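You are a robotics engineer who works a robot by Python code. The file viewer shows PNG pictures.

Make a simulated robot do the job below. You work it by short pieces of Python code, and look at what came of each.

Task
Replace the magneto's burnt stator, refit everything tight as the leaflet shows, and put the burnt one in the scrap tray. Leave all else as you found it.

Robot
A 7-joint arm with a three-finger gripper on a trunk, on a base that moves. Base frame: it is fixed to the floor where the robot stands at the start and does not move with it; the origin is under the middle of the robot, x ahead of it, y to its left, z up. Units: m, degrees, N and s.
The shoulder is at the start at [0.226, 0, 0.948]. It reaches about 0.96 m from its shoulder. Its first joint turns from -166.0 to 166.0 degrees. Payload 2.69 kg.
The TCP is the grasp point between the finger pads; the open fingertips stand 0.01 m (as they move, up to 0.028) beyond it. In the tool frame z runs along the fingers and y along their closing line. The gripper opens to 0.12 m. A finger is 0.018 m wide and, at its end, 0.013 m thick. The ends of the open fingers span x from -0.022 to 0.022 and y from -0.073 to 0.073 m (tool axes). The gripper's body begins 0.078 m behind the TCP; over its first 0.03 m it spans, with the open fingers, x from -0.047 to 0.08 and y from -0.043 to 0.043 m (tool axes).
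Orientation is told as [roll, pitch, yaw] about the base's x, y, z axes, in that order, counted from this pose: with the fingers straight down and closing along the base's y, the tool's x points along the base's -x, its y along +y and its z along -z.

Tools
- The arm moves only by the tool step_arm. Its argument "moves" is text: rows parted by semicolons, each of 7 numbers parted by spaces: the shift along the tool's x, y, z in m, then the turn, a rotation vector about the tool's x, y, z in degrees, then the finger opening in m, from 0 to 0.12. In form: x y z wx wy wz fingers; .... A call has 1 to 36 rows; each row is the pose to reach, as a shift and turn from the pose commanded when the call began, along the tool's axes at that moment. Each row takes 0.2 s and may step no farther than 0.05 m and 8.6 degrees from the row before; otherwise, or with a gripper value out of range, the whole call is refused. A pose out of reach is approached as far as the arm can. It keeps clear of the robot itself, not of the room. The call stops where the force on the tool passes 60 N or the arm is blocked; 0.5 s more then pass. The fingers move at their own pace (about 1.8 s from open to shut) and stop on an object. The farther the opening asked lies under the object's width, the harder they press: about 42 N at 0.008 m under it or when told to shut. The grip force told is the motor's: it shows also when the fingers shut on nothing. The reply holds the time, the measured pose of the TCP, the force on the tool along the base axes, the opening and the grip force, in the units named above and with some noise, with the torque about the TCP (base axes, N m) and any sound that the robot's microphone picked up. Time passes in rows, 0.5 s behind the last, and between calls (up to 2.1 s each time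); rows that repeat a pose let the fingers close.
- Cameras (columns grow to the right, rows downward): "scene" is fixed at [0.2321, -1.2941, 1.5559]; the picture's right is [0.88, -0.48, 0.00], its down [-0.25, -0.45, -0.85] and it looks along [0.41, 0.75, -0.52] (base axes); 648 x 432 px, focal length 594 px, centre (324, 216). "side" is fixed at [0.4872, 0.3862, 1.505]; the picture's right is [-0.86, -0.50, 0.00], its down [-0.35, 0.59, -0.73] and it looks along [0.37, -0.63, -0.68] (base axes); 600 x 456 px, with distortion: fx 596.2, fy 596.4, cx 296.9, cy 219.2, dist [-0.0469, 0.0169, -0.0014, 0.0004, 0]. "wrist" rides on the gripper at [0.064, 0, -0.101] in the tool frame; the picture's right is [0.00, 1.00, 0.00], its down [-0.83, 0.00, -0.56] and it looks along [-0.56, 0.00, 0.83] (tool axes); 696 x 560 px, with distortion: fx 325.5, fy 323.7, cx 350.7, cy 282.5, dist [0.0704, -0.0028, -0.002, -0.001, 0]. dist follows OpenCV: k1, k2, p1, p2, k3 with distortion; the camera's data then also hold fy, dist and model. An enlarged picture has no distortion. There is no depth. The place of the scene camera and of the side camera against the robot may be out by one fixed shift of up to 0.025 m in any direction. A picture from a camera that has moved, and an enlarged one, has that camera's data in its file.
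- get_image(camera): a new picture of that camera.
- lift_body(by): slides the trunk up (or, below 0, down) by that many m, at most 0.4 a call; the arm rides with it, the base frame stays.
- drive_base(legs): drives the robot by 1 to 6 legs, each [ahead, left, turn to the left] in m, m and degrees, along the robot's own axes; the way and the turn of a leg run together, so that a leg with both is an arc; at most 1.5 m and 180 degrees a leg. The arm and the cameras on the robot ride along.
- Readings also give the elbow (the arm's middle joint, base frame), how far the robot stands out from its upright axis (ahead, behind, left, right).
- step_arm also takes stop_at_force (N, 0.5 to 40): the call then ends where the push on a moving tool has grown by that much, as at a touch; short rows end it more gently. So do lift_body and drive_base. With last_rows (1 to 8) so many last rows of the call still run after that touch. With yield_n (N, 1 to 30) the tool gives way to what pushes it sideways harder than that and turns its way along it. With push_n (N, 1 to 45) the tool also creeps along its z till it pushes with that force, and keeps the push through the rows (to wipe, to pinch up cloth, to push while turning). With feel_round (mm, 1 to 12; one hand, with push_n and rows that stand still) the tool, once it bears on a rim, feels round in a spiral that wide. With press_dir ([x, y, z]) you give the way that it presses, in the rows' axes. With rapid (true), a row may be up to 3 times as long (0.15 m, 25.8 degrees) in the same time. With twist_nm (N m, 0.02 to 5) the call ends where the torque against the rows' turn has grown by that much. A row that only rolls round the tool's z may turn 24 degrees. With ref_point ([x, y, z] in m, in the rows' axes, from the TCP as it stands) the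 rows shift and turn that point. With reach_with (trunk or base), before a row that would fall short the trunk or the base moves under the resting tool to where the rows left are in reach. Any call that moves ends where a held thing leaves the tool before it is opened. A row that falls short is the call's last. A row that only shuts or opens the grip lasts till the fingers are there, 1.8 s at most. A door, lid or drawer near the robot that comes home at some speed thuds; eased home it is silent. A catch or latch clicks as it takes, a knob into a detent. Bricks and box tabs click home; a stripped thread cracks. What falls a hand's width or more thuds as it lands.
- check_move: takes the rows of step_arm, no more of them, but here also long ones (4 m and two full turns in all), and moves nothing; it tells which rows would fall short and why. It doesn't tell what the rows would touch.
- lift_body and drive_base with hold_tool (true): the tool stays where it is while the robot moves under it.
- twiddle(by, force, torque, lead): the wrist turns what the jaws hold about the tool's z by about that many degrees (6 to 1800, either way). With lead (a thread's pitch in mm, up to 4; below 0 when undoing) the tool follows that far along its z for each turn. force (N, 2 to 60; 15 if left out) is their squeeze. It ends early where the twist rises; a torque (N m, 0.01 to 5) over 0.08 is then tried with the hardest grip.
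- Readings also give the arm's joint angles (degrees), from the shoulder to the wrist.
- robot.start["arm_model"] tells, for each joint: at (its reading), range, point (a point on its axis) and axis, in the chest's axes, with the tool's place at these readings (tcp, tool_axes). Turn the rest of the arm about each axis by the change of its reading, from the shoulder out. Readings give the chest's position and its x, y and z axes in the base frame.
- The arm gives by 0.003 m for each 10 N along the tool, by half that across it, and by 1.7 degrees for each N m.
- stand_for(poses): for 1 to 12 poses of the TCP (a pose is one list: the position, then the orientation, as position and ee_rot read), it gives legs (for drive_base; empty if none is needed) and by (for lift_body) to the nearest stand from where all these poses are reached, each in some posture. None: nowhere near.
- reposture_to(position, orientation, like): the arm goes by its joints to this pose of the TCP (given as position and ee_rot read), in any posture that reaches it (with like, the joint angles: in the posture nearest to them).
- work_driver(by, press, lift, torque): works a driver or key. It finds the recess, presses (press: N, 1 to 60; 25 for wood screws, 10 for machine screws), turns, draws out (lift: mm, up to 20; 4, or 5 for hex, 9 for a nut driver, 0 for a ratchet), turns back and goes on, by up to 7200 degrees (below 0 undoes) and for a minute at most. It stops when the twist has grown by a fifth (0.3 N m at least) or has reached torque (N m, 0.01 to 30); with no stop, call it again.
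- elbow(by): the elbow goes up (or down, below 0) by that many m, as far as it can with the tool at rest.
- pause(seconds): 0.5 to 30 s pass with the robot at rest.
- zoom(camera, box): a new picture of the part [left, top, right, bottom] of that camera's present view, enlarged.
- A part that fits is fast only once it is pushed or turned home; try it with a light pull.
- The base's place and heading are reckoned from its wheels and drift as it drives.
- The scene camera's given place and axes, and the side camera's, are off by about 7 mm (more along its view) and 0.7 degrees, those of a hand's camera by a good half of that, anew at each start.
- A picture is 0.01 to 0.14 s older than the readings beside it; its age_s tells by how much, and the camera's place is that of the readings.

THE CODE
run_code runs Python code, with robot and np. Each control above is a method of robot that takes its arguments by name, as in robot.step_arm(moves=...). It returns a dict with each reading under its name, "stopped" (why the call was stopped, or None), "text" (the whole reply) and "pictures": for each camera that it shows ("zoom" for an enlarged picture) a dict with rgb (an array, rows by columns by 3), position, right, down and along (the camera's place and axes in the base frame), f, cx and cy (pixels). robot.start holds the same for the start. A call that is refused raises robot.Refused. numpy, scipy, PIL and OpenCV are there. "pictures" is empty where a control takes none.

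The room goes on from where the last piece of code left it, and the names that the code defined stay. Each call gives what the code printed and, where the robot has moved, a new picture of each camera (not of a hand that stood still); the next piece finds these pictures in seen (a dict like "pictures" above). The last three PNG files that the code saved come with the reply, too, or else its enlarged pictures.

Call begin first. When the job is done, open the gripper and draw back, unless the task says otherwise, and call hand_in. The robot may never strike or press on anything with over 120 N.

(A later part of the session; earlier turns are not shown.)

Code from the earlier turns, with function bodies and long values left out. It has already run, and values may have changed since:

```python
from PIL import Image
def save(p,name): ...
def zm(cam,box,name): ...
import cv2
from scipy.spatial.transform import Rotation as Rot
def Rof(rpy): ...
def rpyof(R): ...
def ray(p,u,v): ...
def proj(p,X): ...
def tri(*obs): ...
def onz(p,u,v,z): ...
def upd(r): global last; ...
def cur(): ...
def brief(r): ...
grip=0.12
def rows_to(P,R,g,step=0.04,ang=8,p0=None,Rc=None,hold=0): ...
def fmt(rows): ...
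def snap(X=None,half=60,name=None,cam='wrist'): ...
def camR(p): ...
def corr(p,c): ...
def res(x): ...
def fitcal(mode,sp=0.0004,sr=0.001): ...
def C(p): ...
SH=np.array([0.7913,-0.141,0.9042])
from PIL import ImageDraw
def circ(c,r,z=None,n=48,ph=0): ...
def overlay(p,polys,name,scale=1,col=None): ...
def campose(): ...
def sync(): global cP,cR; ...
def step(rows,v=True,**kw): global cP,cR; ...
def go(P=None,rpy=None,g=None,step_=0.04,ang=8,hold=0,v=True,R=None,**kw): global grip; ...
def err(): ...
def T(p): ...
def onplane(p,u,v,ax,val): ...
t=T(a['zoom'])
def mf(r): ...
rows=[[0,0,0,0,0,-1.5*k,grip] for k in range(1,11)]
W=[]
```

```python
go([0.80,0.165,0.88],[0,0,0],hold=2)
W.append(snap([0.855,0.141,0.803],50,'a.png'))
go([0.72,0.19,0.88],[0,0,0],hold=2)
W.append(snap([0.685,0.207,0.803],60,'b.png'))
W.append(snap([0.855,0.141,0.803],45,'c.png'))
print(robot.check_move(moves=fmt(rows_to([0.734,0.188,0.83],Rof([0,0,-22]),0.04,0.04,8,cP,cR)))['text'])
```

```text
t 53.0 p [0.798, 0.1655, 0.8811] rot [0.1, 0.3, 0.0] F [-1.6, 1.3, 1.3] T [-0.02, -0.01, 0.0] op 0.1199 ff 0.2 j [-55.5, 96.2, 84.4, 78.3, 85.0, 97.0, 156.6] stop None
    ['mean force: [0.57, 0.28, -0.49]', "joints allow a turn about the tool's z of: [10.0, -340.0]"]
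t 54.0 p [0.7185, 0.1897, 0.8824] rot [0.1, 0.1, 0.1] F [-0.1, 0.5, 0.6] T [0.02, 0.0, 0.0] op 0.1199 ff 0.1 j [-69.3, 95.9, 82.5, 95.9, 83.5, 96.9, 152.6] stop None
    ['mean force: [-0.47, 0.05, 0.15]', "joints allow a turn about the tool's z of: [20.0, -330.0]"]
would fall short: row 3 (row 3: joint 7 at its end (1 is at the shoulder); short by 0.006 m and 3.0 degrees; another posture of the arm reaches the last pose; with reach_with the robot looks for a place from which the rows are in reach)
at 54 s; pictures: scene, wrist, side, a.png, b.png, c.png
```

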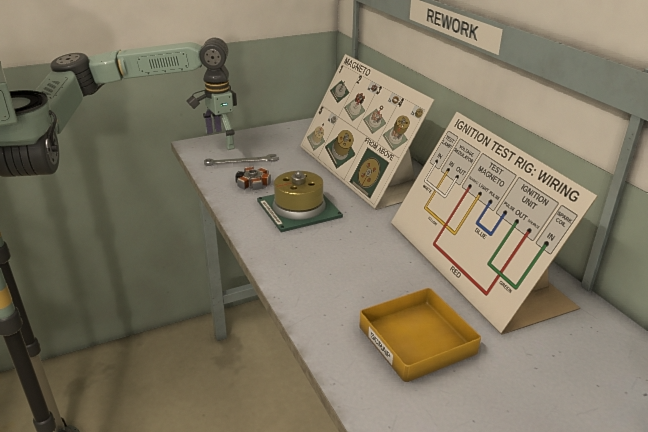

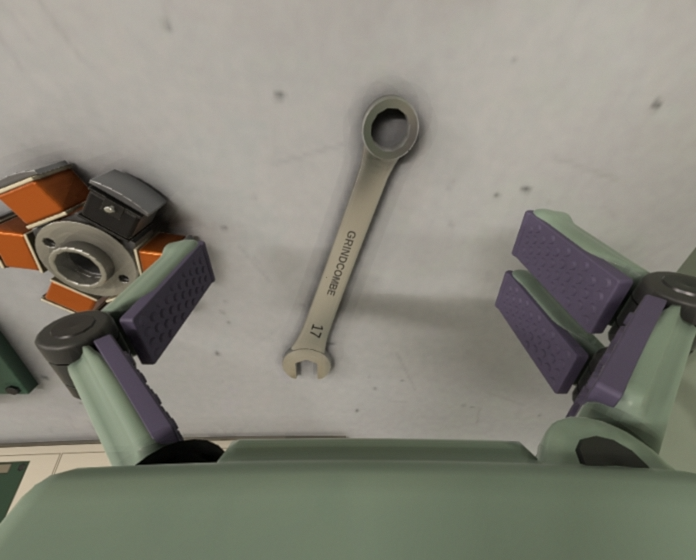

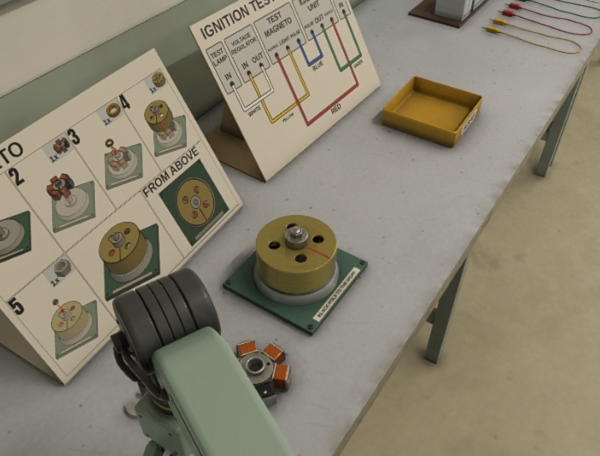

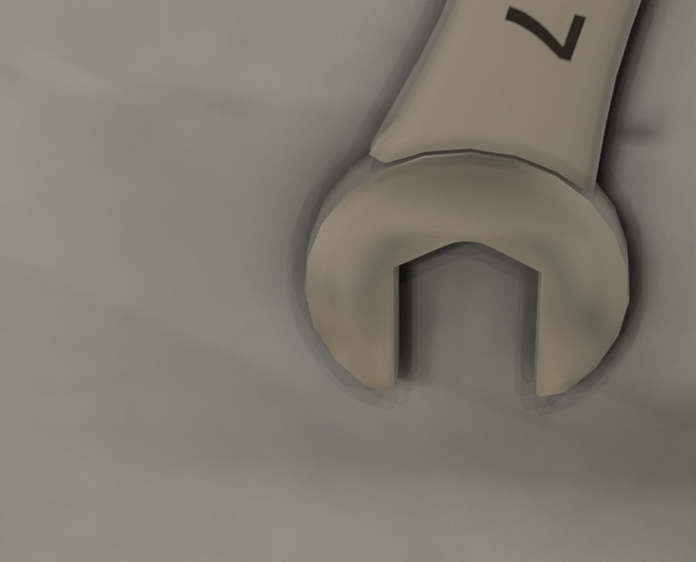

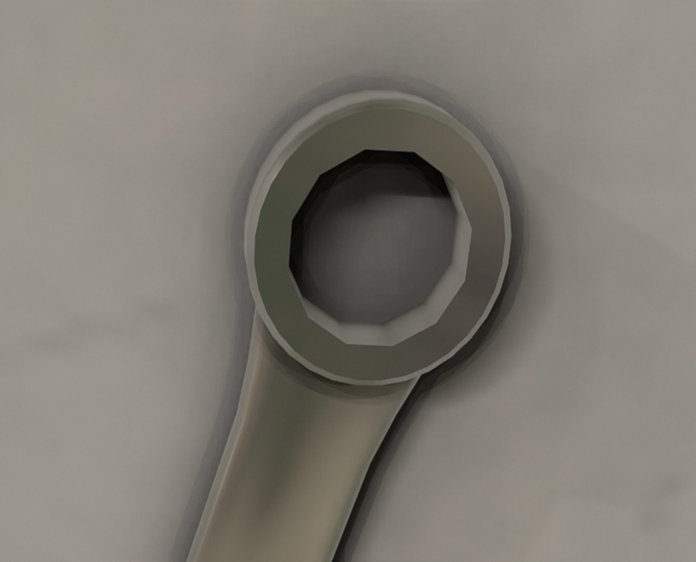

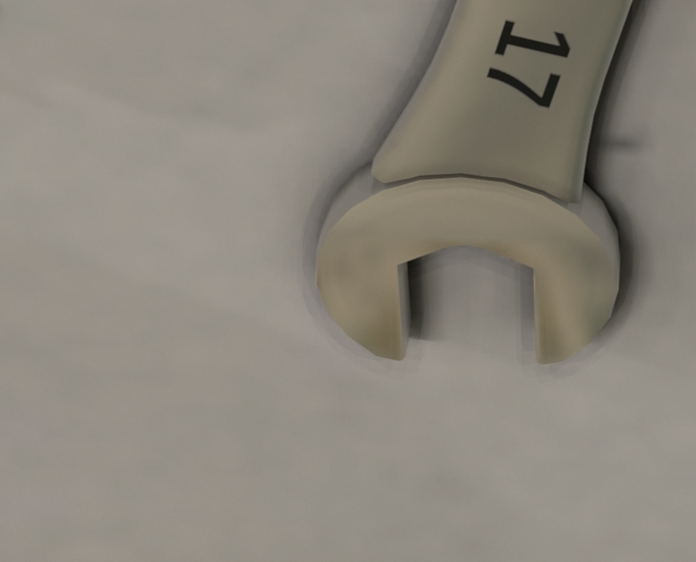

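```python
Z=[C(w['zoom']) for w in W]
print('ring',tri((Z[0],371,252),(Z[3],380,247)))
pts={}
for n,o in dict(a=[(381,270),(399,266),(398,264)],b=[(463,273),(540,272),(534,268)],apex=[(422,256),(468,241),(465,245)],ta=[(378,338),(394,388),(403,357)],tb=[(462,341),(537,394),(539,360)]).items():
    pts[n]=tri((Z[1],*o[0]),(Z[2],*o[1]),(Z[4],*o[2])); print(n,pts[n])
for n,uv in dict(a=(399,266),b=(540,272),apex=(468,241),ta=(394,388),tb=(537,394)).items(): print(n,onz(Z[2],*uv,0.807))
for uv in [(365,150),(416,152),(456,180),(471,228),(465,279),(436,323),(392,346),(346,344),(307,317),(289,267),(292,219),(319,176)]:
    print(onz(Z[3],*uv,0.810))
def topview(p,c,z,half,name=None,n=700,yaw=0):
    # up = +x, left = +y
    g=np.linspace(half,-half,n); A,B=np.meshgrid(g,g,indexing='ij'); cs,sn=np.cos(np.radians(yaw)),np.sin(np.radians(yaw))
    X=np.stack([c[0]+cs*A-sn*B,c[1]+sn*A+cs*B,np.full_like(A,z)],-1).reshape(-1,3)
    uv=proj(p,X).reshape(n,n,2).astype(np.float32)
    im=cv2.remap(np.asarray(p['rgb']).astype(np.uint8),uv[...,0],uv[...,1],cv2.INTER_CUBIC)
    if name:
        I=Image.fromarray(im); d=ImageDraw.Draw(I); m=(n-1)/2
        d.line([m-8,m,m+8,m],fill='red'); d.line([m,m-8,m,m+8],fill='red'); I.save(name)
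    return im
topview(C(W[3]['full']),[0.765,0.175],0.805,0.12,'a.png',n=961);
```

```text
ring (array([0.6775, 0.2053, 0.8173]), [0.0001, 0.0001])
a (array([0.8504, 0.1443, 0.804 ]), [0.0007, 0.0006, 0.0002])
b (array([0.8519, 0.1613, 0.8031]), [0.0008, 0.0008, 0.0001])
apex (array([0.8472, 0.1528, 0.8036]), [0.0008, 0.0008, 0.0001])
ta (array([0.8688, 0.1431, 0.8035]), [0.0008, 0.0009, 0.0001])
tb (array([0.8705, 0.161 , 0.8024]), [0.0009, 0.001, 0.0001])
a [0.8489 0.144  0.807 ]
b [0.8497 0.1605 0.807 ]
apex [0.8454 0.1521 0.807 ]
ta [0.8667 0.1427 0.807 ]
tb [0.8676 0.1602 0.807 ]
[0.6696 0.204  0.81  ]
[0.6698 0.2092 0.81  ]
[0.6723 0.2136 0.81  ]
[0.6768 0.2156 0.81  ]
[0.6817 0.2155 0.81  ]
[0.6861 0.2128 0.81  ]
[0.6885 0.2083 0.81  ]
[0.6883 0.2033 0.81  ]
[0.6856 0.1989 0.81  ]
[0.6807 0.1967 0.81  ]
[0.6761 0.1969 0.81  ]
[0.672  0.1995 0.81  ]
at 54 s; pictures: a.png
```

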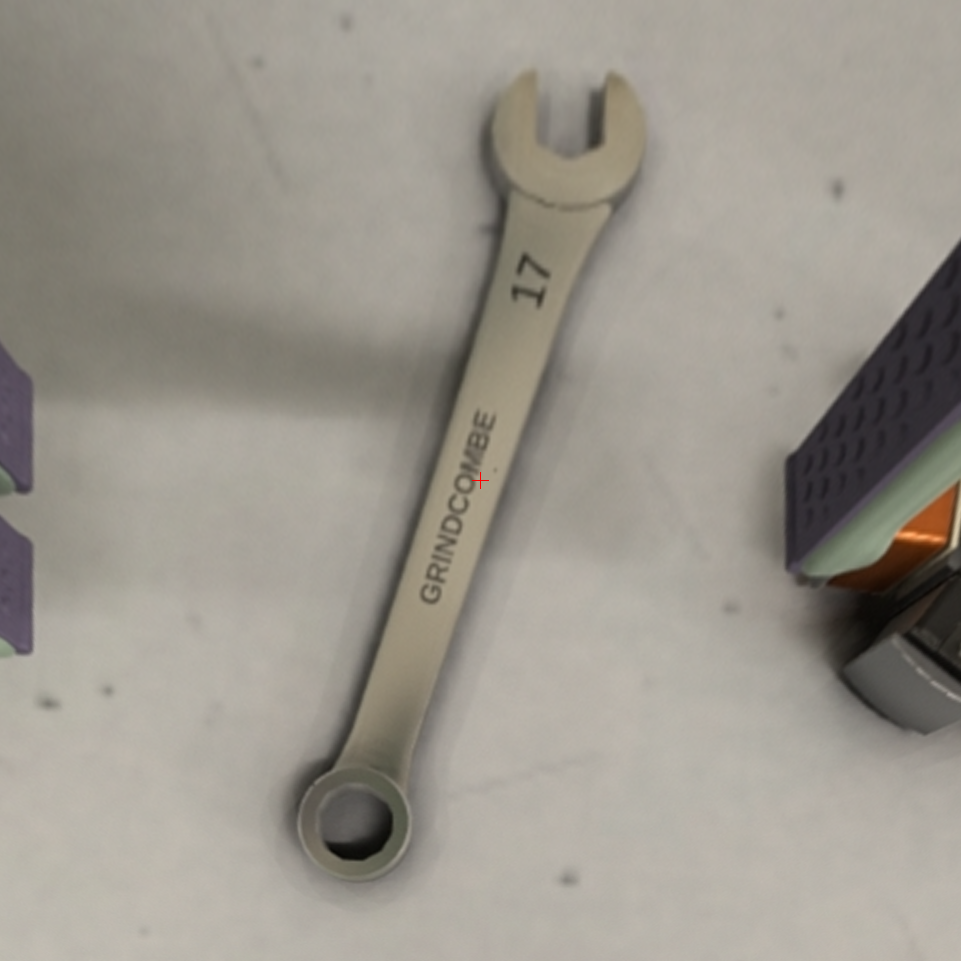

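```python
r=upd(robot.elbow(by=-0.05)); brief(r); print(r['elbow'])
WG=np.array([0.7363,0.188]); WY=-16.8
go([*WG,0.85],[0,0,WY],g=0.034,hold=2); err()
a=snap([*WG,0.803],110,'a.png')
```

```text
t 55.0 p [0.7188, 0.1889, 0.8809] rot [0.1, 0.2, 0.0] F [0.9, 0.0, 0.0] T [-0.01, 0.03, 0.01] op 0.1199 ff 0.0 j [-67.6, 89.0, 75.6, 95.4, 89.6, 104.6, 152.2] stop None
[0.3948, 0.3186, 1.0263]
t 56.4 p [0.7357, 0.1885, 0.8508] rot [-0.1, 0.1, -16.7] F [0.2, -0.1, -0.4] T [0.02, 0.02, 0.02] op 0.0338 ff 0.1 j [-66.7, 92.0, 83.2, 93.0, 87.6, 96.9, 170.2] stop None
    ['mean force: [0.19, 0.05, -0.07]', "joints allow a turn about the tool's z of: [0.0, -340.0]"]
cam-cmd mm [-1.   0.6  0.7] read-cmd [-0.6  0.5  0.8] cam rpy [ -0.06   0.16 -16.71] cmd rpy [  0.    0.  -16.8]
at 56 s; pictures: scene, wrist, side, a.png
```

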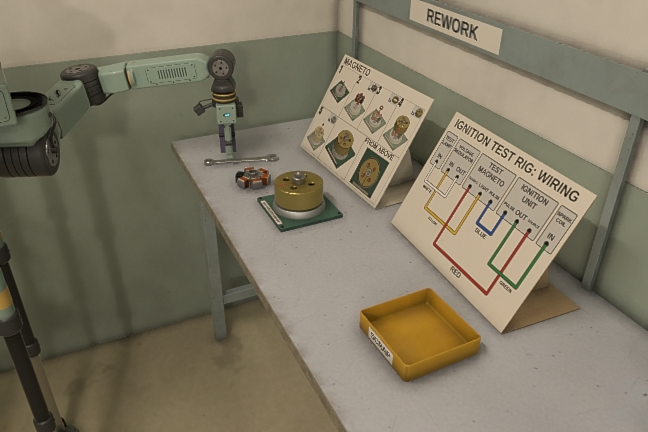

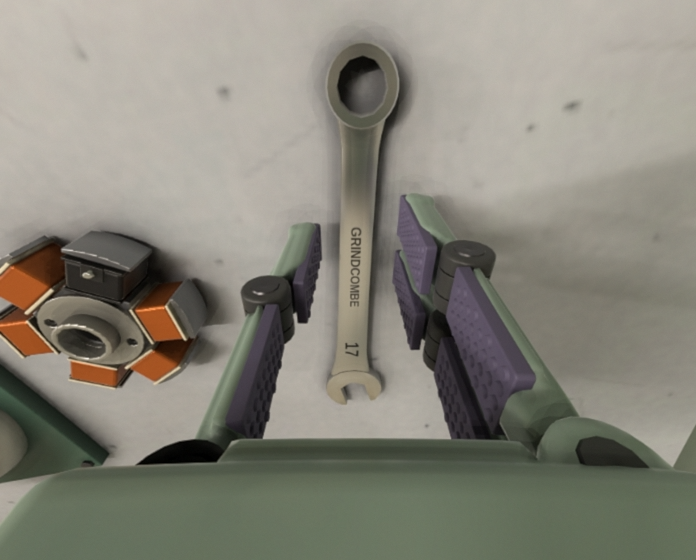

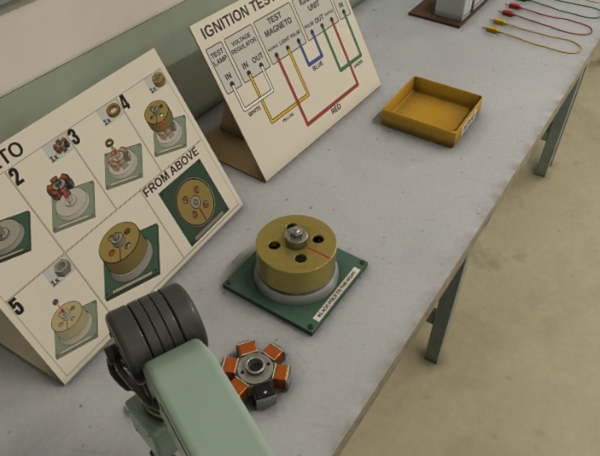

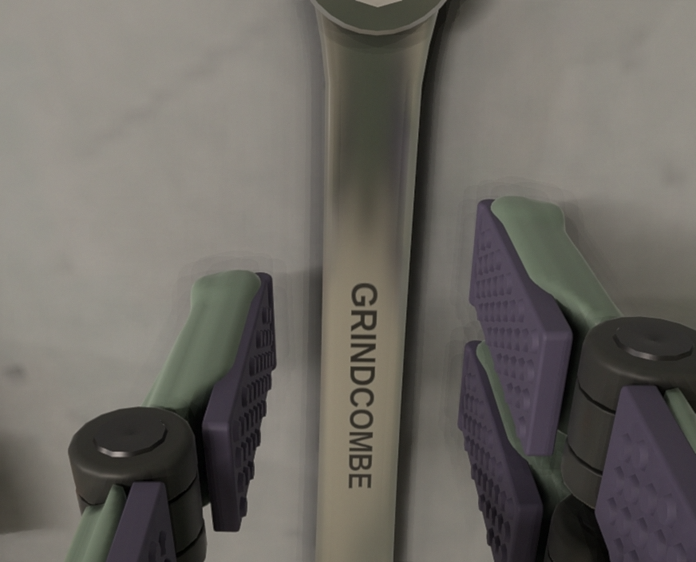

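```python
def touch(dz,f=3,st=0.002,v=True):
    # straight down till a touch; keeps the commanded xy and orientation
    global cP,cR
    P0,Rk=cP.copy(),cR.copy()
    r=go(cP-[0,0,dz],step_=st,stop_at_force=f,v=False)
    if r['stopped']:
        z=cP[2]; cP=np.array([P0[0],P0[1],z]); cR=Rk
    if v: print('touch' if r['stopped'] else 'no touch',cP,r['position'],r['force'],r['torque'])
    return r
go([*WG,0.838],g=0.028,v=False)
touch(0.02)
r=go(hold=3); err()
a=snap([*WG,0.803],110,'a.png');snap([*WG,0.805],25,'b.png',cam='scene');
```

```text
touch [0.7363 0.188  0.8284] [0.7353, 0.1894, 0.8285] [-1.0, 0.5, 0.7] [0.0, -0.03, 0.01]
t 60.3 p [0.7353, 0.1894, 0.8285] rot [-0.1, 0.1, -16.7] F [-0.7, 0.2, 0.0] T [-0.01, -0.04, -0.01] op 0.0281 ff 0.1 j [-66.9, 90.5, 84.9, 93.5, 89.2, 95.2, 170.1] stop None
    ['mean force: [-0.11, 0.17, 0.38]', "joints allow a turn about the tool's z of: [0.0, -340.0]"]
cam-cmd mm [-1.1  1.6 -0.1] read-cmd [-1.   1.4  0.1] cam rpy [ -0.1    0.25 -16.69] cmd rpy [  0.    0.  -16.8]
at 60 s; pictures: scene, wrist, side, a.png, b.png
```

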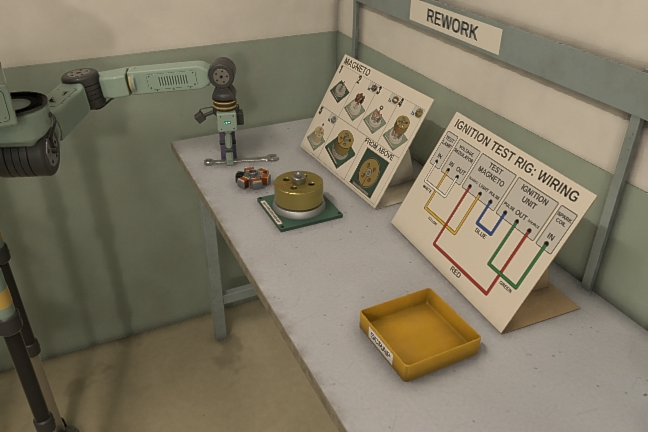

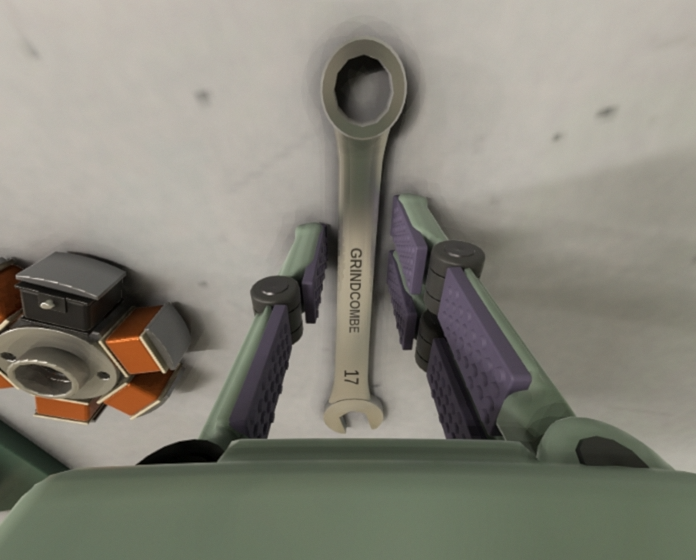

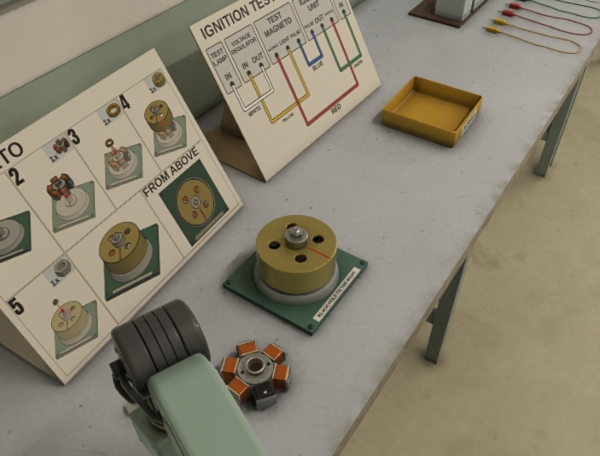

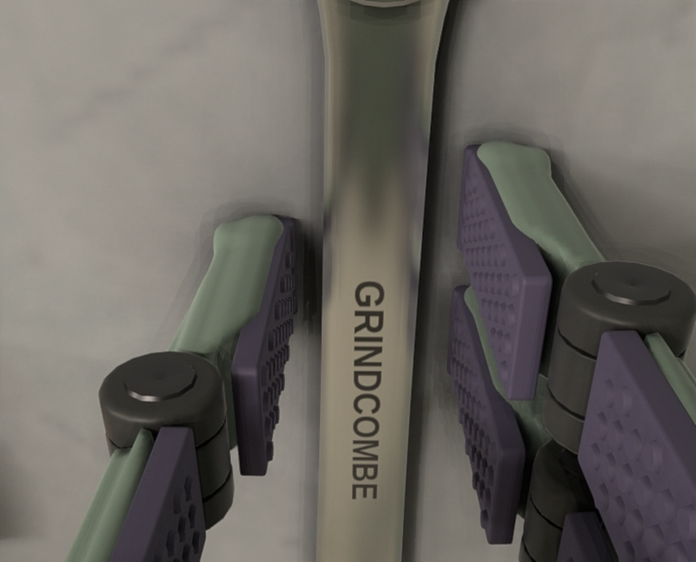

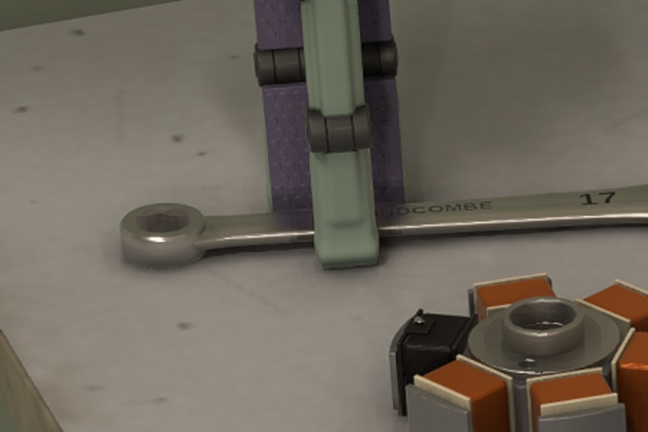

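```python
sync()
go(cP+[-0.0003,-0.0009,0.0004],[0,0,WY],v=False)
go(g=0.0,hold=2)
WPICK=(cP.copy(),cR.copy())
w1=snap(cP+cR@[-0.125,0,0.022],45,'a.png')
go(cP+[0,0,0.02],step_=0.005,hold=2)
w2=snap(cP+cR@[-0.125,0,0.022],45,'b.png')
snap(cP+cR@[-0.04,0,0.022],32,'c.png',cam='scene');
```

```text
t 62.1 p [0.7347, 0.1882, 0.8287] rot [0.3, 0.2, -16.7] F [-0.2, 0.3, 0.1] T [0.0, -0.05, 0.03] op 0.017 ff 41.4 j [-67.0, 90.5, 85.0, 93.9, 89.4, 95.1, 169.8] stop None
    ['mean force: [-0.29, 0.02, 0.15]', "joints allow a turn about the tool's z of: [0.0, -340.0]"]
t 63.6 p [0.7338, 0.1878, 0.8479] rot [0.3, 0.3, -16.7] F [-0.6, -0.1, -1.9] T [0.04, 0.04, 0.01] op 0.017 ff 42.1 j [-66.7, 92.1, 83.6, 93.4, 87.8, 96.5, 169.8] stop None
    ['mean force: [-0.34, -0.32, -1.37]', "joints allow a turn about the tool's z of: [0.0, -340.0]"]
at 64 s; pictures: scene, wrist, side, a.png, b.png, c.png
```

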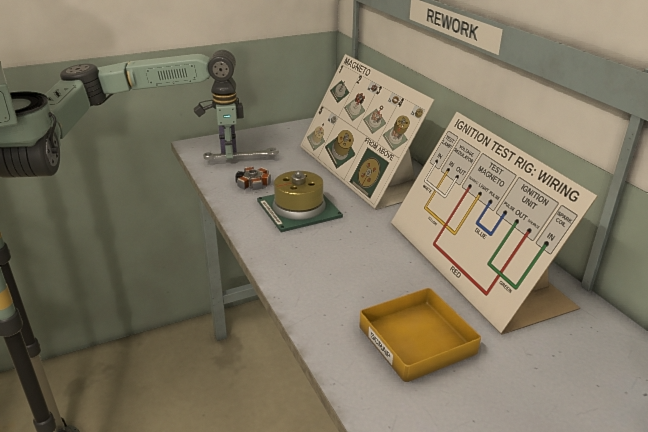

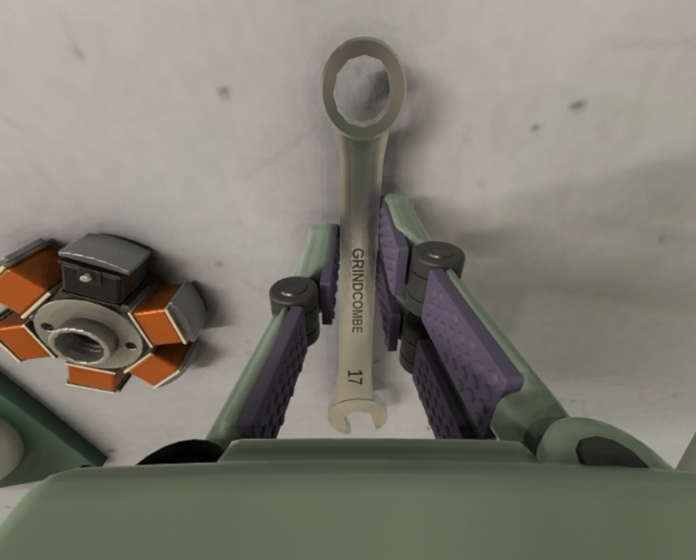

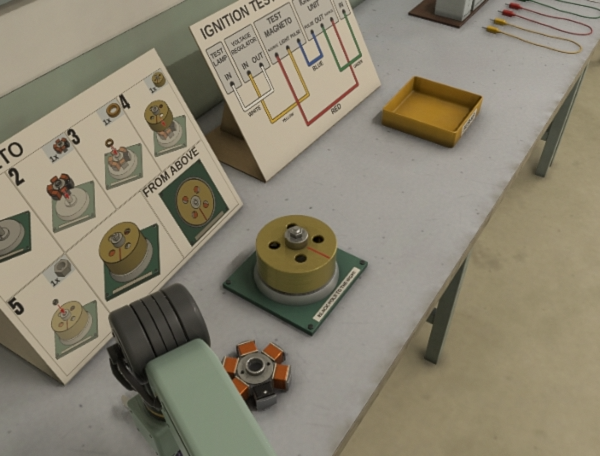

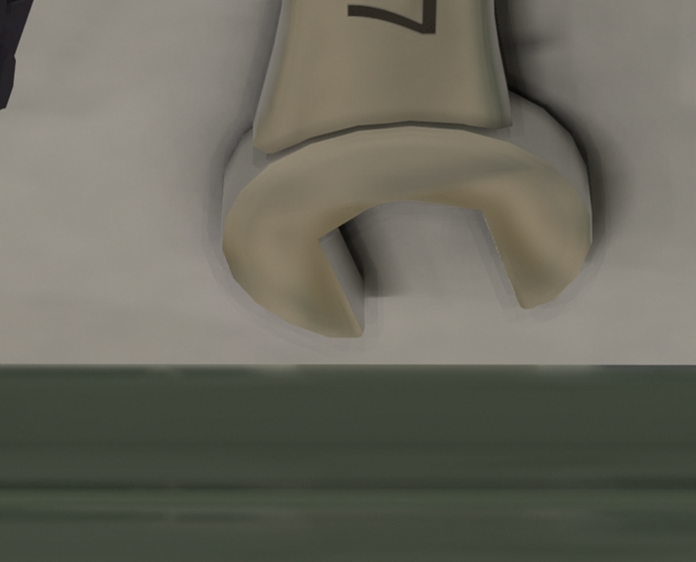

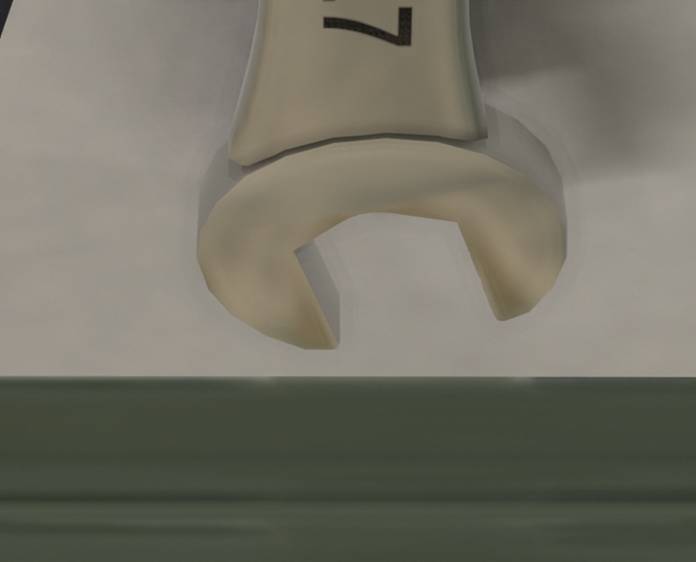

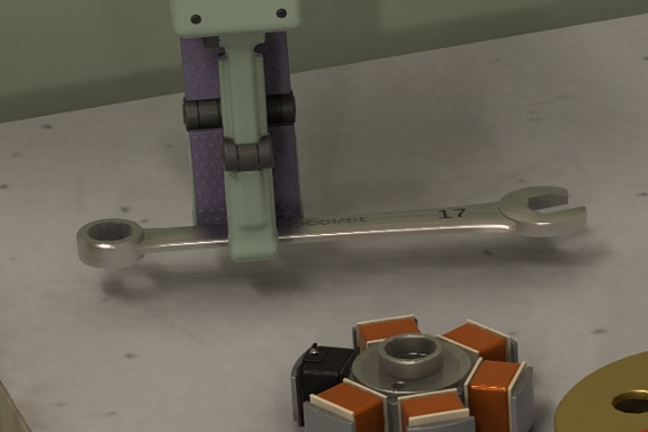

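```python
t=T(w2['zoom'])
for z in (0.021,0.023,0.025):
    A_,B_,TA,TB,AP=[onplane(t,*uv,2,z) for uv in [(294,249),(458,222),(334,346),(497,319),(371,212)]]
    d=(TA-A_)+(TB-B_); d/=np.linalg.norm(d); n=np.array([-d[1],d[0],0])
    print(z,A_,B_,TA,TB,AP,'dir',np.degrees(np.arctan2(d[1],-d[0])),'w',abs((B_-A_)@n),abs((TB-TA)@n),'ctr',(A_+B_)/2+d*0.005)
print(onplane(T(w1['zoom']),319,238,2,0.023),onplane(T(w1['zoom']),482,211,2,0.023))
```

```text
0.021 [-0.1192 -0.0071  0.021 ] [-0.1147  0.0095  0.021 ] [-0.1363 -0.0029  0.021 ] [-0.1313  0.0142  0.021 ] [-0.1131  0.0007  0.021 ] dir 14.796467336074771 w 0.01714508284431951 0.017820396104060585 ctr [-0.1218  0.0025  0.021 ]
0.023 [-0.1222 -0.0071  0.023 ] [-0.1176  0.0097  0.023 ] [-0.1395 -0.0029  0.023 ] [-0.1345  0.0145  0.023 ] [-0.1159  0.0007  0.023 ] dir 14.796467336074759 w 0.017418681159573946 0.01810477095342755 ctr [-0.1247  0.0025  0.023 ]
0.025 [-0.1252 -0.0072  0.025 ] [-0.1205  0.0099  0.025 ] [-0.1428 -0.0029  0.025 ] [-0.1376  0.0148  0.025 ] [-0.1188  0.0008  0.025 ] dir 14.796467336074743 w 0.01769227947482837 0.018389145802794517 ctr [-0.1276  0.0026  0.025 ]
[-0.1224 -0.0071  0.023 ] [-0.1177  0.0096  0.023 ]
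at 64 s; pictures: none, as the robot has not moved
```

```python
JAW=np.array([-0.1235,0.0025,0.0]); JA=14.8
def wpose(jdir,back=0,side=0,z=0.9235,c=None):
    c=SH if c is None else c
    R=Rof([0,0,jdir-JA]); d=np.array([np.cos(np.radians(jdir)),np.sin(np.radians(jdir)),0]); n=np.array([-d[1],d[0],0])
    P=np.array([c[0],c[1],z])-back*d+side*n-R@JAW
    return P,R
go([cP[0],cP[1],0.95],v=False)
P,R=wpose(-3.5,0.026,z=0.95); go(P,R=R,step_=0.03,v=False)
P,R=wpose(-3.5,0.026,z=0.926); go(P,R=R,step_=0.01,hold=2); err()
def wview(name='a.png'):
    a=snap(cP+cR@[-0.13,0.003,0.022],40,name)
    return a
a=wview(); snap(SH-[0.02,0,0.01],22,'b.png',cam='scene');snap(SH-[0.02,0,0.01],35,'c.png',cam='side');
```

```text
t 68.3 p [0.6466, -0.1037, 0.9254] rot [0.2, 0.0, -18.5] F [-0.7, -0.5, -1.6] T [-0.01, 0.06, 0.01] op 0.017 ff 42.2 j [-45.1, 103.7, 78.5, 113.6, 72.8, 94.8, 127.9] stop None
    ['mean force: [0.14, -0.02, -1.89]', "joints allow a turn about the tool's z of: [40.0, -300.0]"]
cam-cmd mm [-1.   0.1 -2.3] read-cmd [-0.7 -0.7 -0.6] cam rpy [  0.13   0.13 -18.52] cmd rpy [  0.    0.  -18.3]
at 68 s; pictures: scene, wrist, side, a.png, b.png, c.png
```

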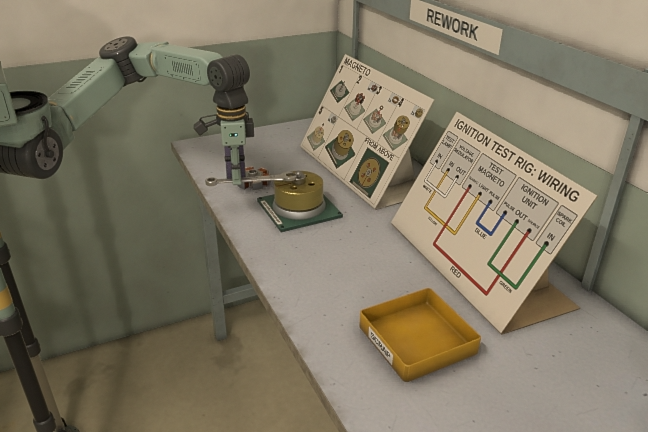

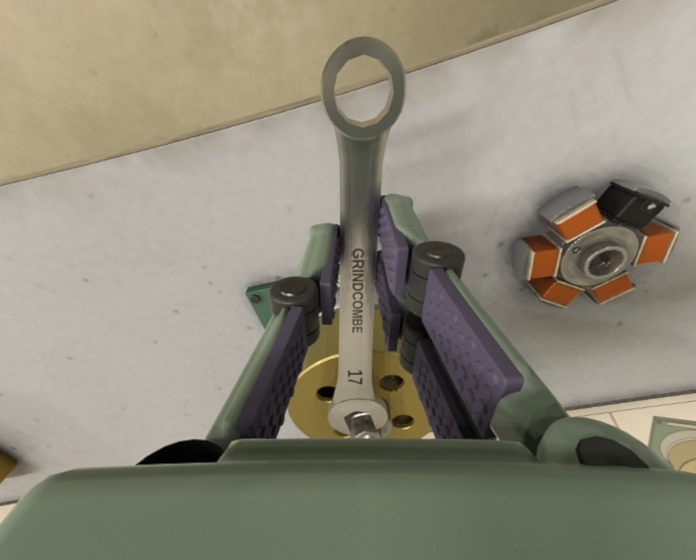

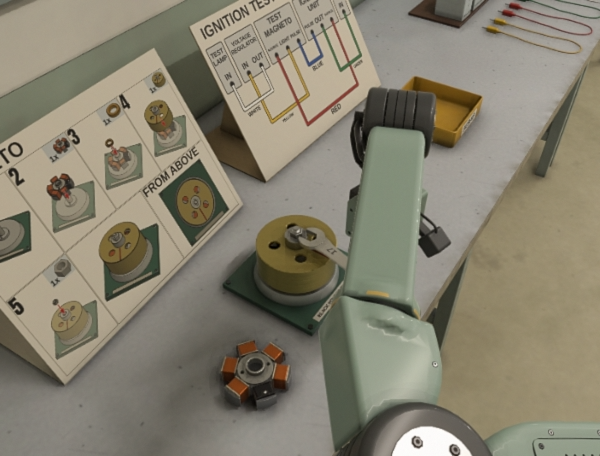

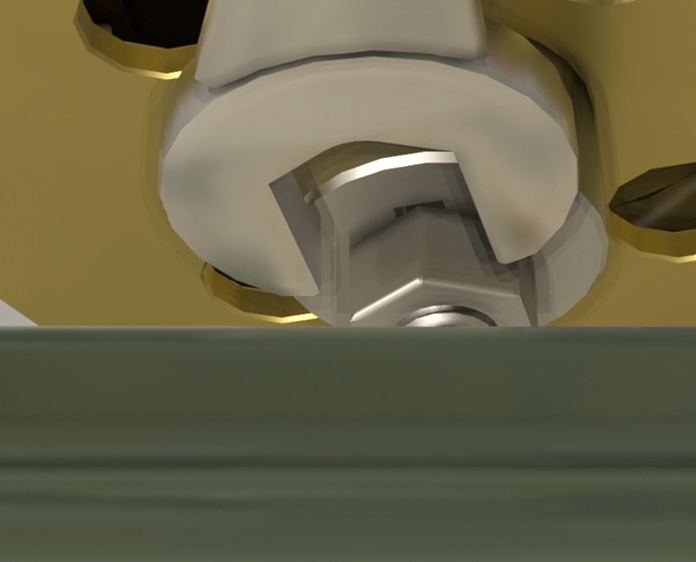

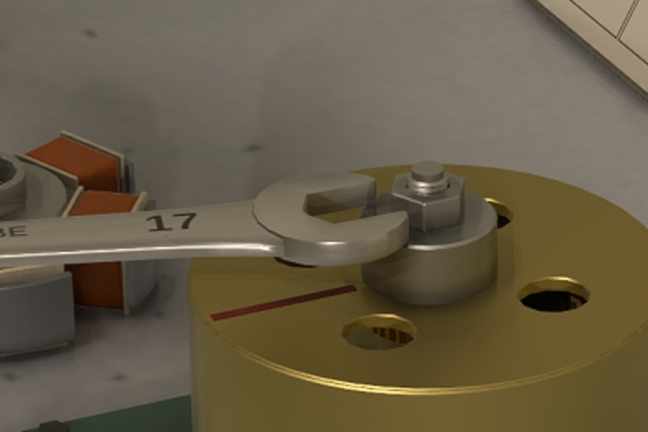

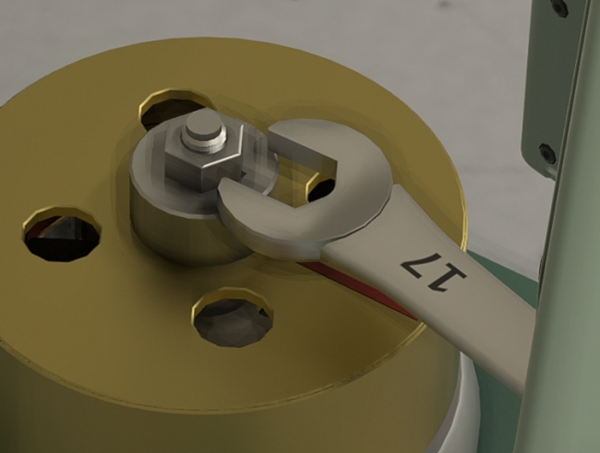

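```python
zs=snap(SH-[0.02,0,0.01],22,cam='scene')['zoom'];zd=snap(SH-[0.02,0,0.01],35,cam='side')['zoom']
# shift the fixed cameras so that they agree with the shaft top
def shiftcam(p,uv,X):
    o,d=ray(p,*uv); e=(X-o)-d*((X-o)@d); return e
ES=shiftcam(zs,(427,171),SH); ED=shiftcam(zd,(204,124),SH); print(ES,ED)
def CS(p): q=dict(p); q['position']=np.array(p['position'])+ES; return q
def CD(p): q=dict(p); q['position']=np.array(p['position'])+ED; return q
for n,(u1,u2) in dict(a=((333,224),(337,160)),b=((305,191),(297,208)),ta=((408,212),(268,128)),tb=((375,177),(219,181))).items():
    X,e=tri((CS(zs),*u1),(CD(zd),*u2)); print(n,Rot.from_euler('z',3.5,degrees=True).apply(X-SH),X[2],e)
t=T(a['zoom'])
Rj=Rot.from_euler('z',14.8,degrees=True).as_matrix()
for n,uv,z in [('a',(270,184),0.022),('b',(455,152),0.022),('ta',(317,293),0.022),('tb',(501,262),0.022),('nutc',(420,279),0.0235),('nutl',(350,320),0.0235),('nutr',(518,292),0.0235)]:
    print(n,Rj@onplane(t,*uv,2,z))
```

```text
[-0.0061  0.0034  0.0006] [-0.0074  0.0033 -0.0069]
a [-0.029  -0.0097 -0.0035] 0.9007344083449309 [0.0002, 0.0002]
b [-0.0295  0.0079 -0.0029] 0.9012969127516408 [0.0003, 0.0003]
ta [-0.0099 -0.0106 -0.0043] 0.8999360332781491 [0.0002, 0.0002]
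tb [-0.0102  0.0096 -0.004 ] 0.9001860256339647 [0.0003, 0.0003]
a [-0.1152 -0.0377  0.022 ]
b [-0.1148 -0.0204  0.022 ]
ta [-0.1328 -0.0378  0.022 ]
tb [-0.1323 -0.0199  0.022 ]
nutc [-0.1354 -0.0283  0.0235]
nutl [-0.1404 -0.0365  0.0235]
nutr [-0.1398 -0.0197  0.0235]
at 68 s; pictures: 162_zoom.png, 164_zoom.png
```

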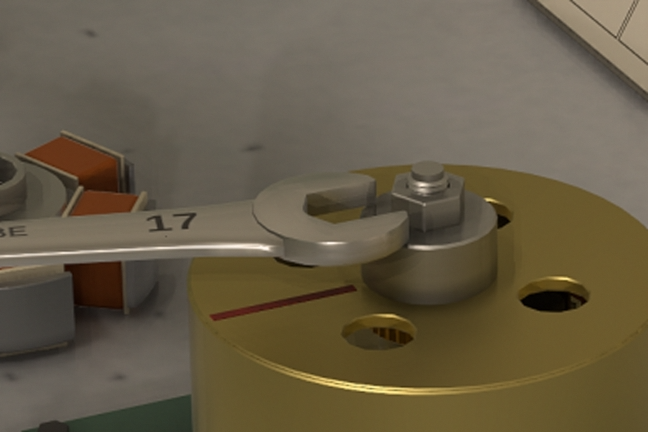

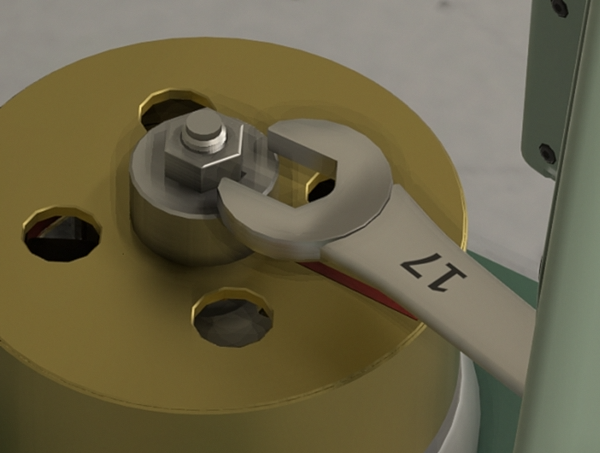

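```python
P,R=wpose(-3.5,0.026,0.0008,z=0.926); go(P,R=R,v=False)
P,R=wpose(-3.5,0.0015,0.0008,z=0.926); r=go(P,R=R,step_=0.002,stop_at_force=6); err()
def three(X=None):
    X=SH-[0.005,0,0.008] if X is None else X
    return wview(),snap(X,20,'b.png',cam='scene'),snap(X,30,'c.png',cam='side')
three();
```

```text
t 70.2 p [0.6513, -0.1035, 0.9245] rot [0.1, 0.2, -18.4] F [-2.4, 1.6, -0.6] T [0.05, 0.02, 0.08] op 0.017 ff 41.5 j [-44.7, 103.7, 78.8, 112.5, 72.9, 95.0, 128.5] stop stopped in row 5: the force on the tool changed by as much as was asked; the commanded pose now lies on the row's line, as far along as the tool got
    ["joints allow a turn about the tool's z of: [40.0, -300.0]", "stopped in row 5: the force on the tool changed by as much as was asked; the commanded pose now lies on the row's line, as far along as the tool got"]
cam-cmd mm [0.5 0.4 0.1] read-cmd [-0.8 -0.6 -0.2] cam rpy [  0.14   0.32 -18.38] cmd rpy [  0.12   0.26 -18.39]
at 70 s; pictures: scene, wrist, side, a.png, b.png, c.png
```

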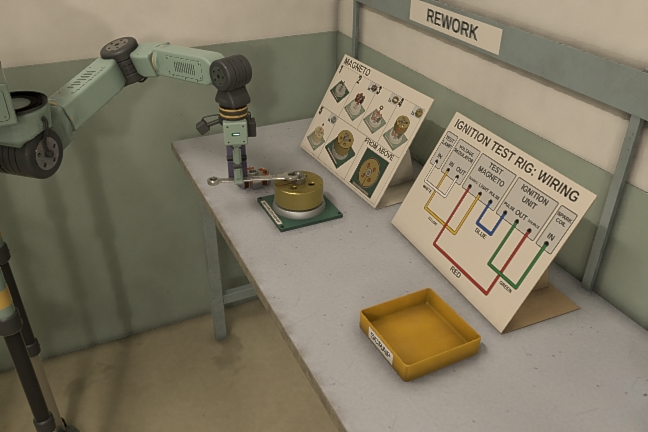

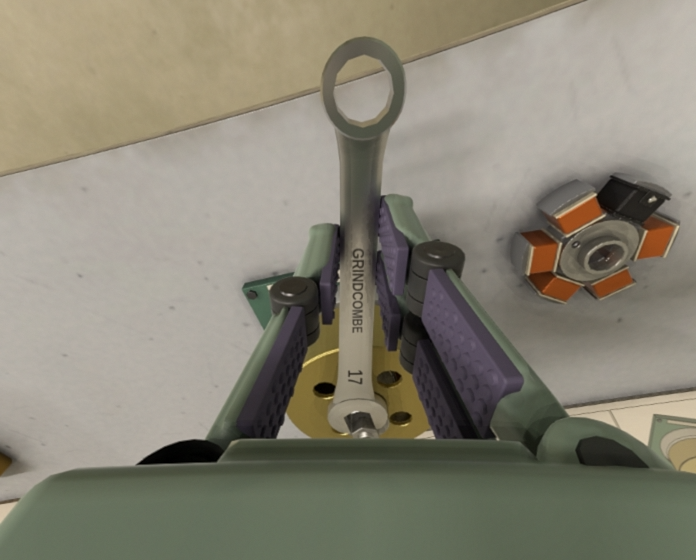

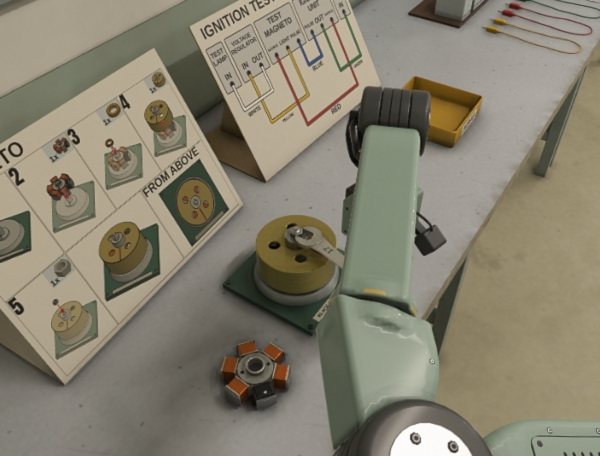

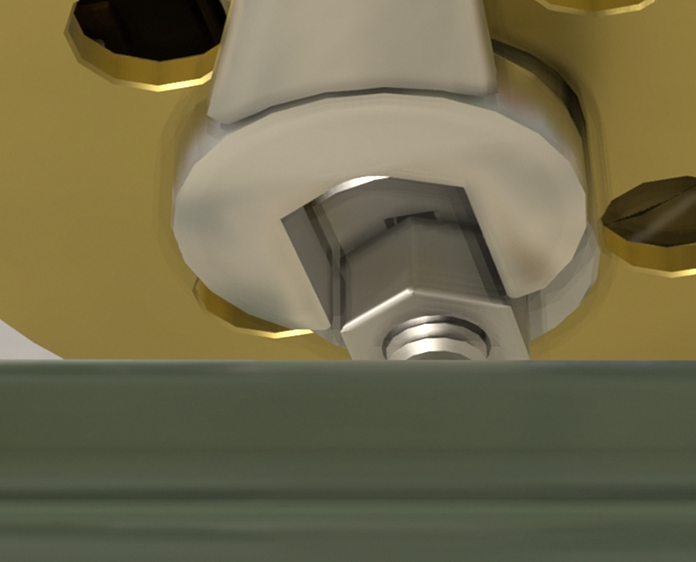

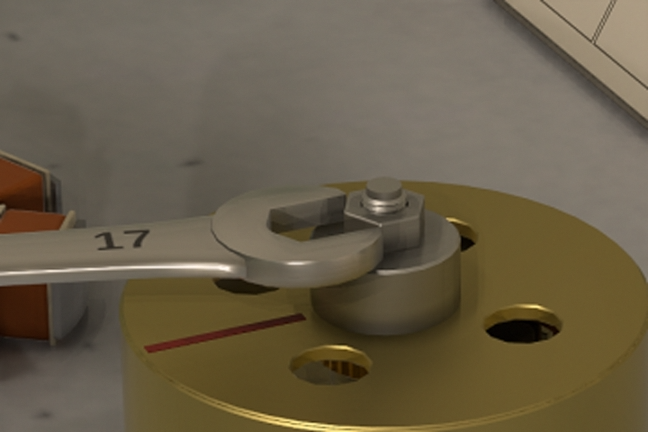

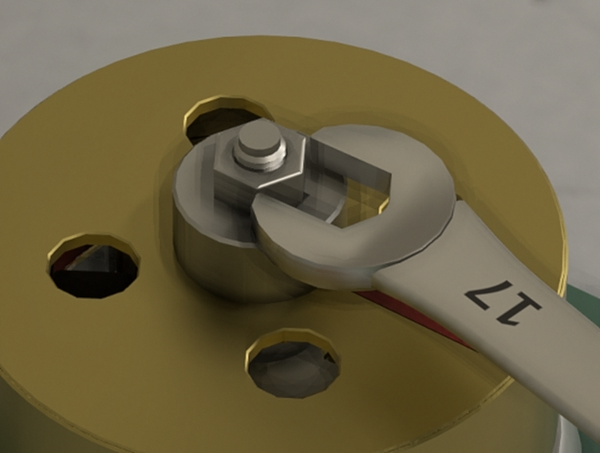

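```python
d=np.array([np.cos(np.radians(-3.5)),np.sin(np.radians(-3.5)),0]); n=np.array([-d[1],d[0],0])
go(cP-0.0015*d+0.0008*n,v=False)
r=go(cP+0.0205*d,step_=0.002,stop_at_force=8); err()
three();
```

```text
t 72.1 p [0.6525, -0.1035, 0.9246] rot [0.1, 0.1, -18.6] F [-1.6, 0.2, -1.4] T [-0.02, 0.03, 0.0] op 0.017 ff 41.4 j [-44.8, 103.7, 78.7, 112.5, 72.9, 95.1, 128.7] stop stopped in row 4: the force on the tool changed by as much as was asked; the commanded pose now lies on the row's line, as far along as the tool got
    ["joints allow a turn about the tool's z of: [40.0, -300.0]", "stopped in row 4: the force on the tool changed by as much as was asked; the commanded pose now lies on the row's line, as far along as the tool got"]
cam-cmd mm [-0.   0.7  0.2] read-cmd [ 0.  -1.1 -0.3] cam rpy [  0.11   0.22 -18.51] cmd rpy [  0.11   0.16 -18.55]
at 72 s; pictures: scene, wrist, side, a.png, b.png, c.png
```

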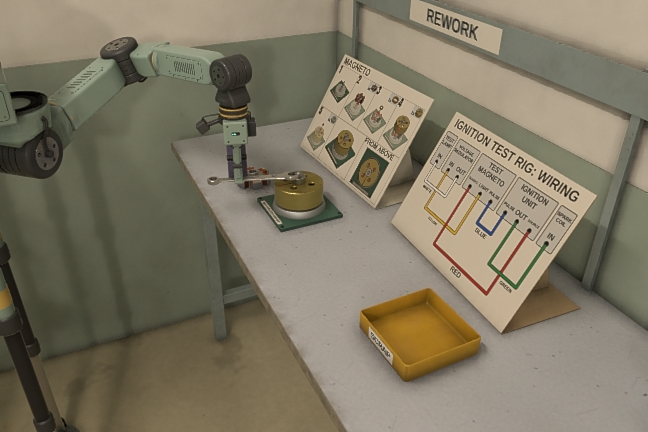

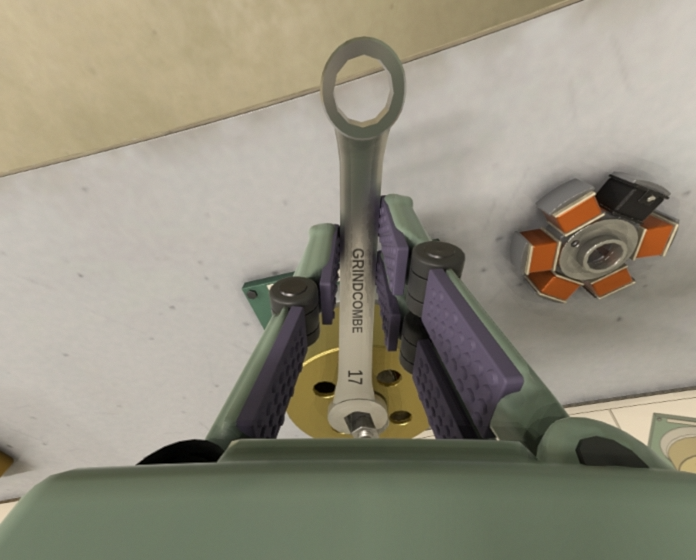

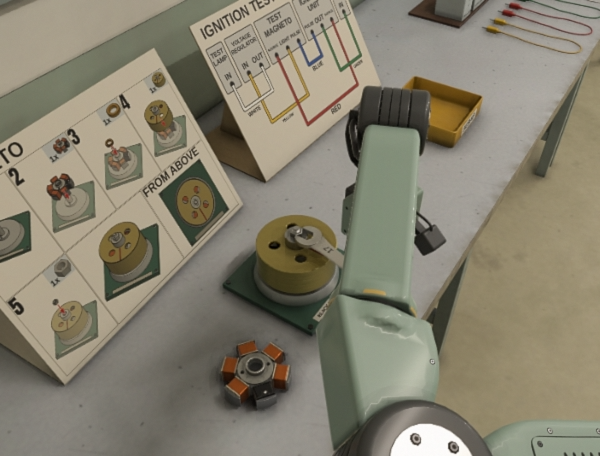

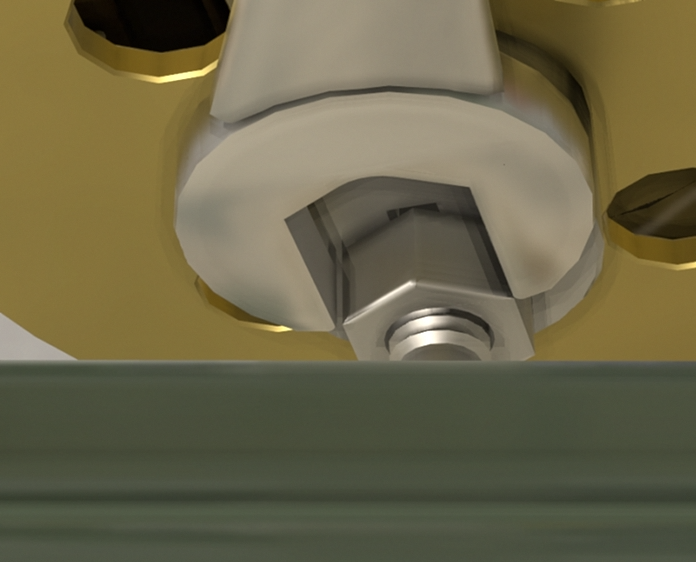

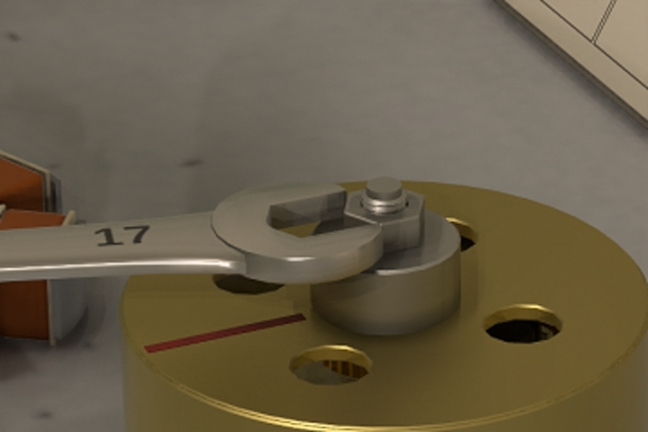

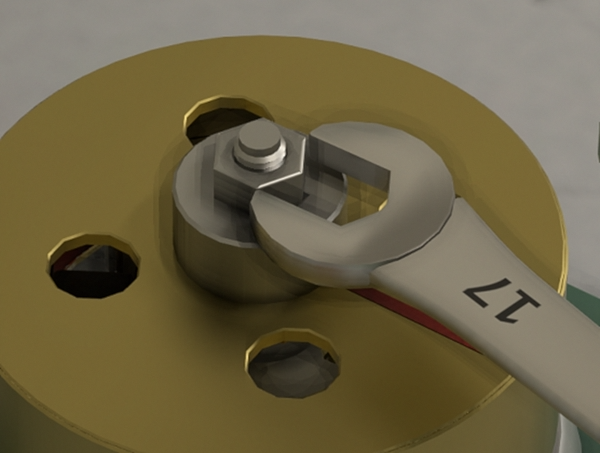

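```python
go(cP-0.003*d+0.0008*n,hold=1,v=False)
a0=wview('d.png')
r=go(cP+0.0215*d,step_=0.002,stop_at_force=8); err()
three();
```

```text
t 75.4 p [0.6698, -0.1036, 0.9243] rot [0.1, 0.3, -18.6] F [-3.6, 0.2, -0.5] T [0.02, 0.18, -0.11] op 0.017 ff 41.5 j [-43.3, 103.5, 79.6, 108.8, 73.6, 95.5, 131.1] stop None
    ["joints allow a turn about the tool's z of: [40.0, -310.0]"]
cam-cmd mm [-1.1 -0.3 -0.6] read-cmd [-1.2 -0.9 -0.6] cam rpy [  0.07   0.38 -18.73] cmd rpy [  0.11   0.16 -18.55]
at 75 s; pictures: scene, wrist, side, a.png, b.png, c.png
```

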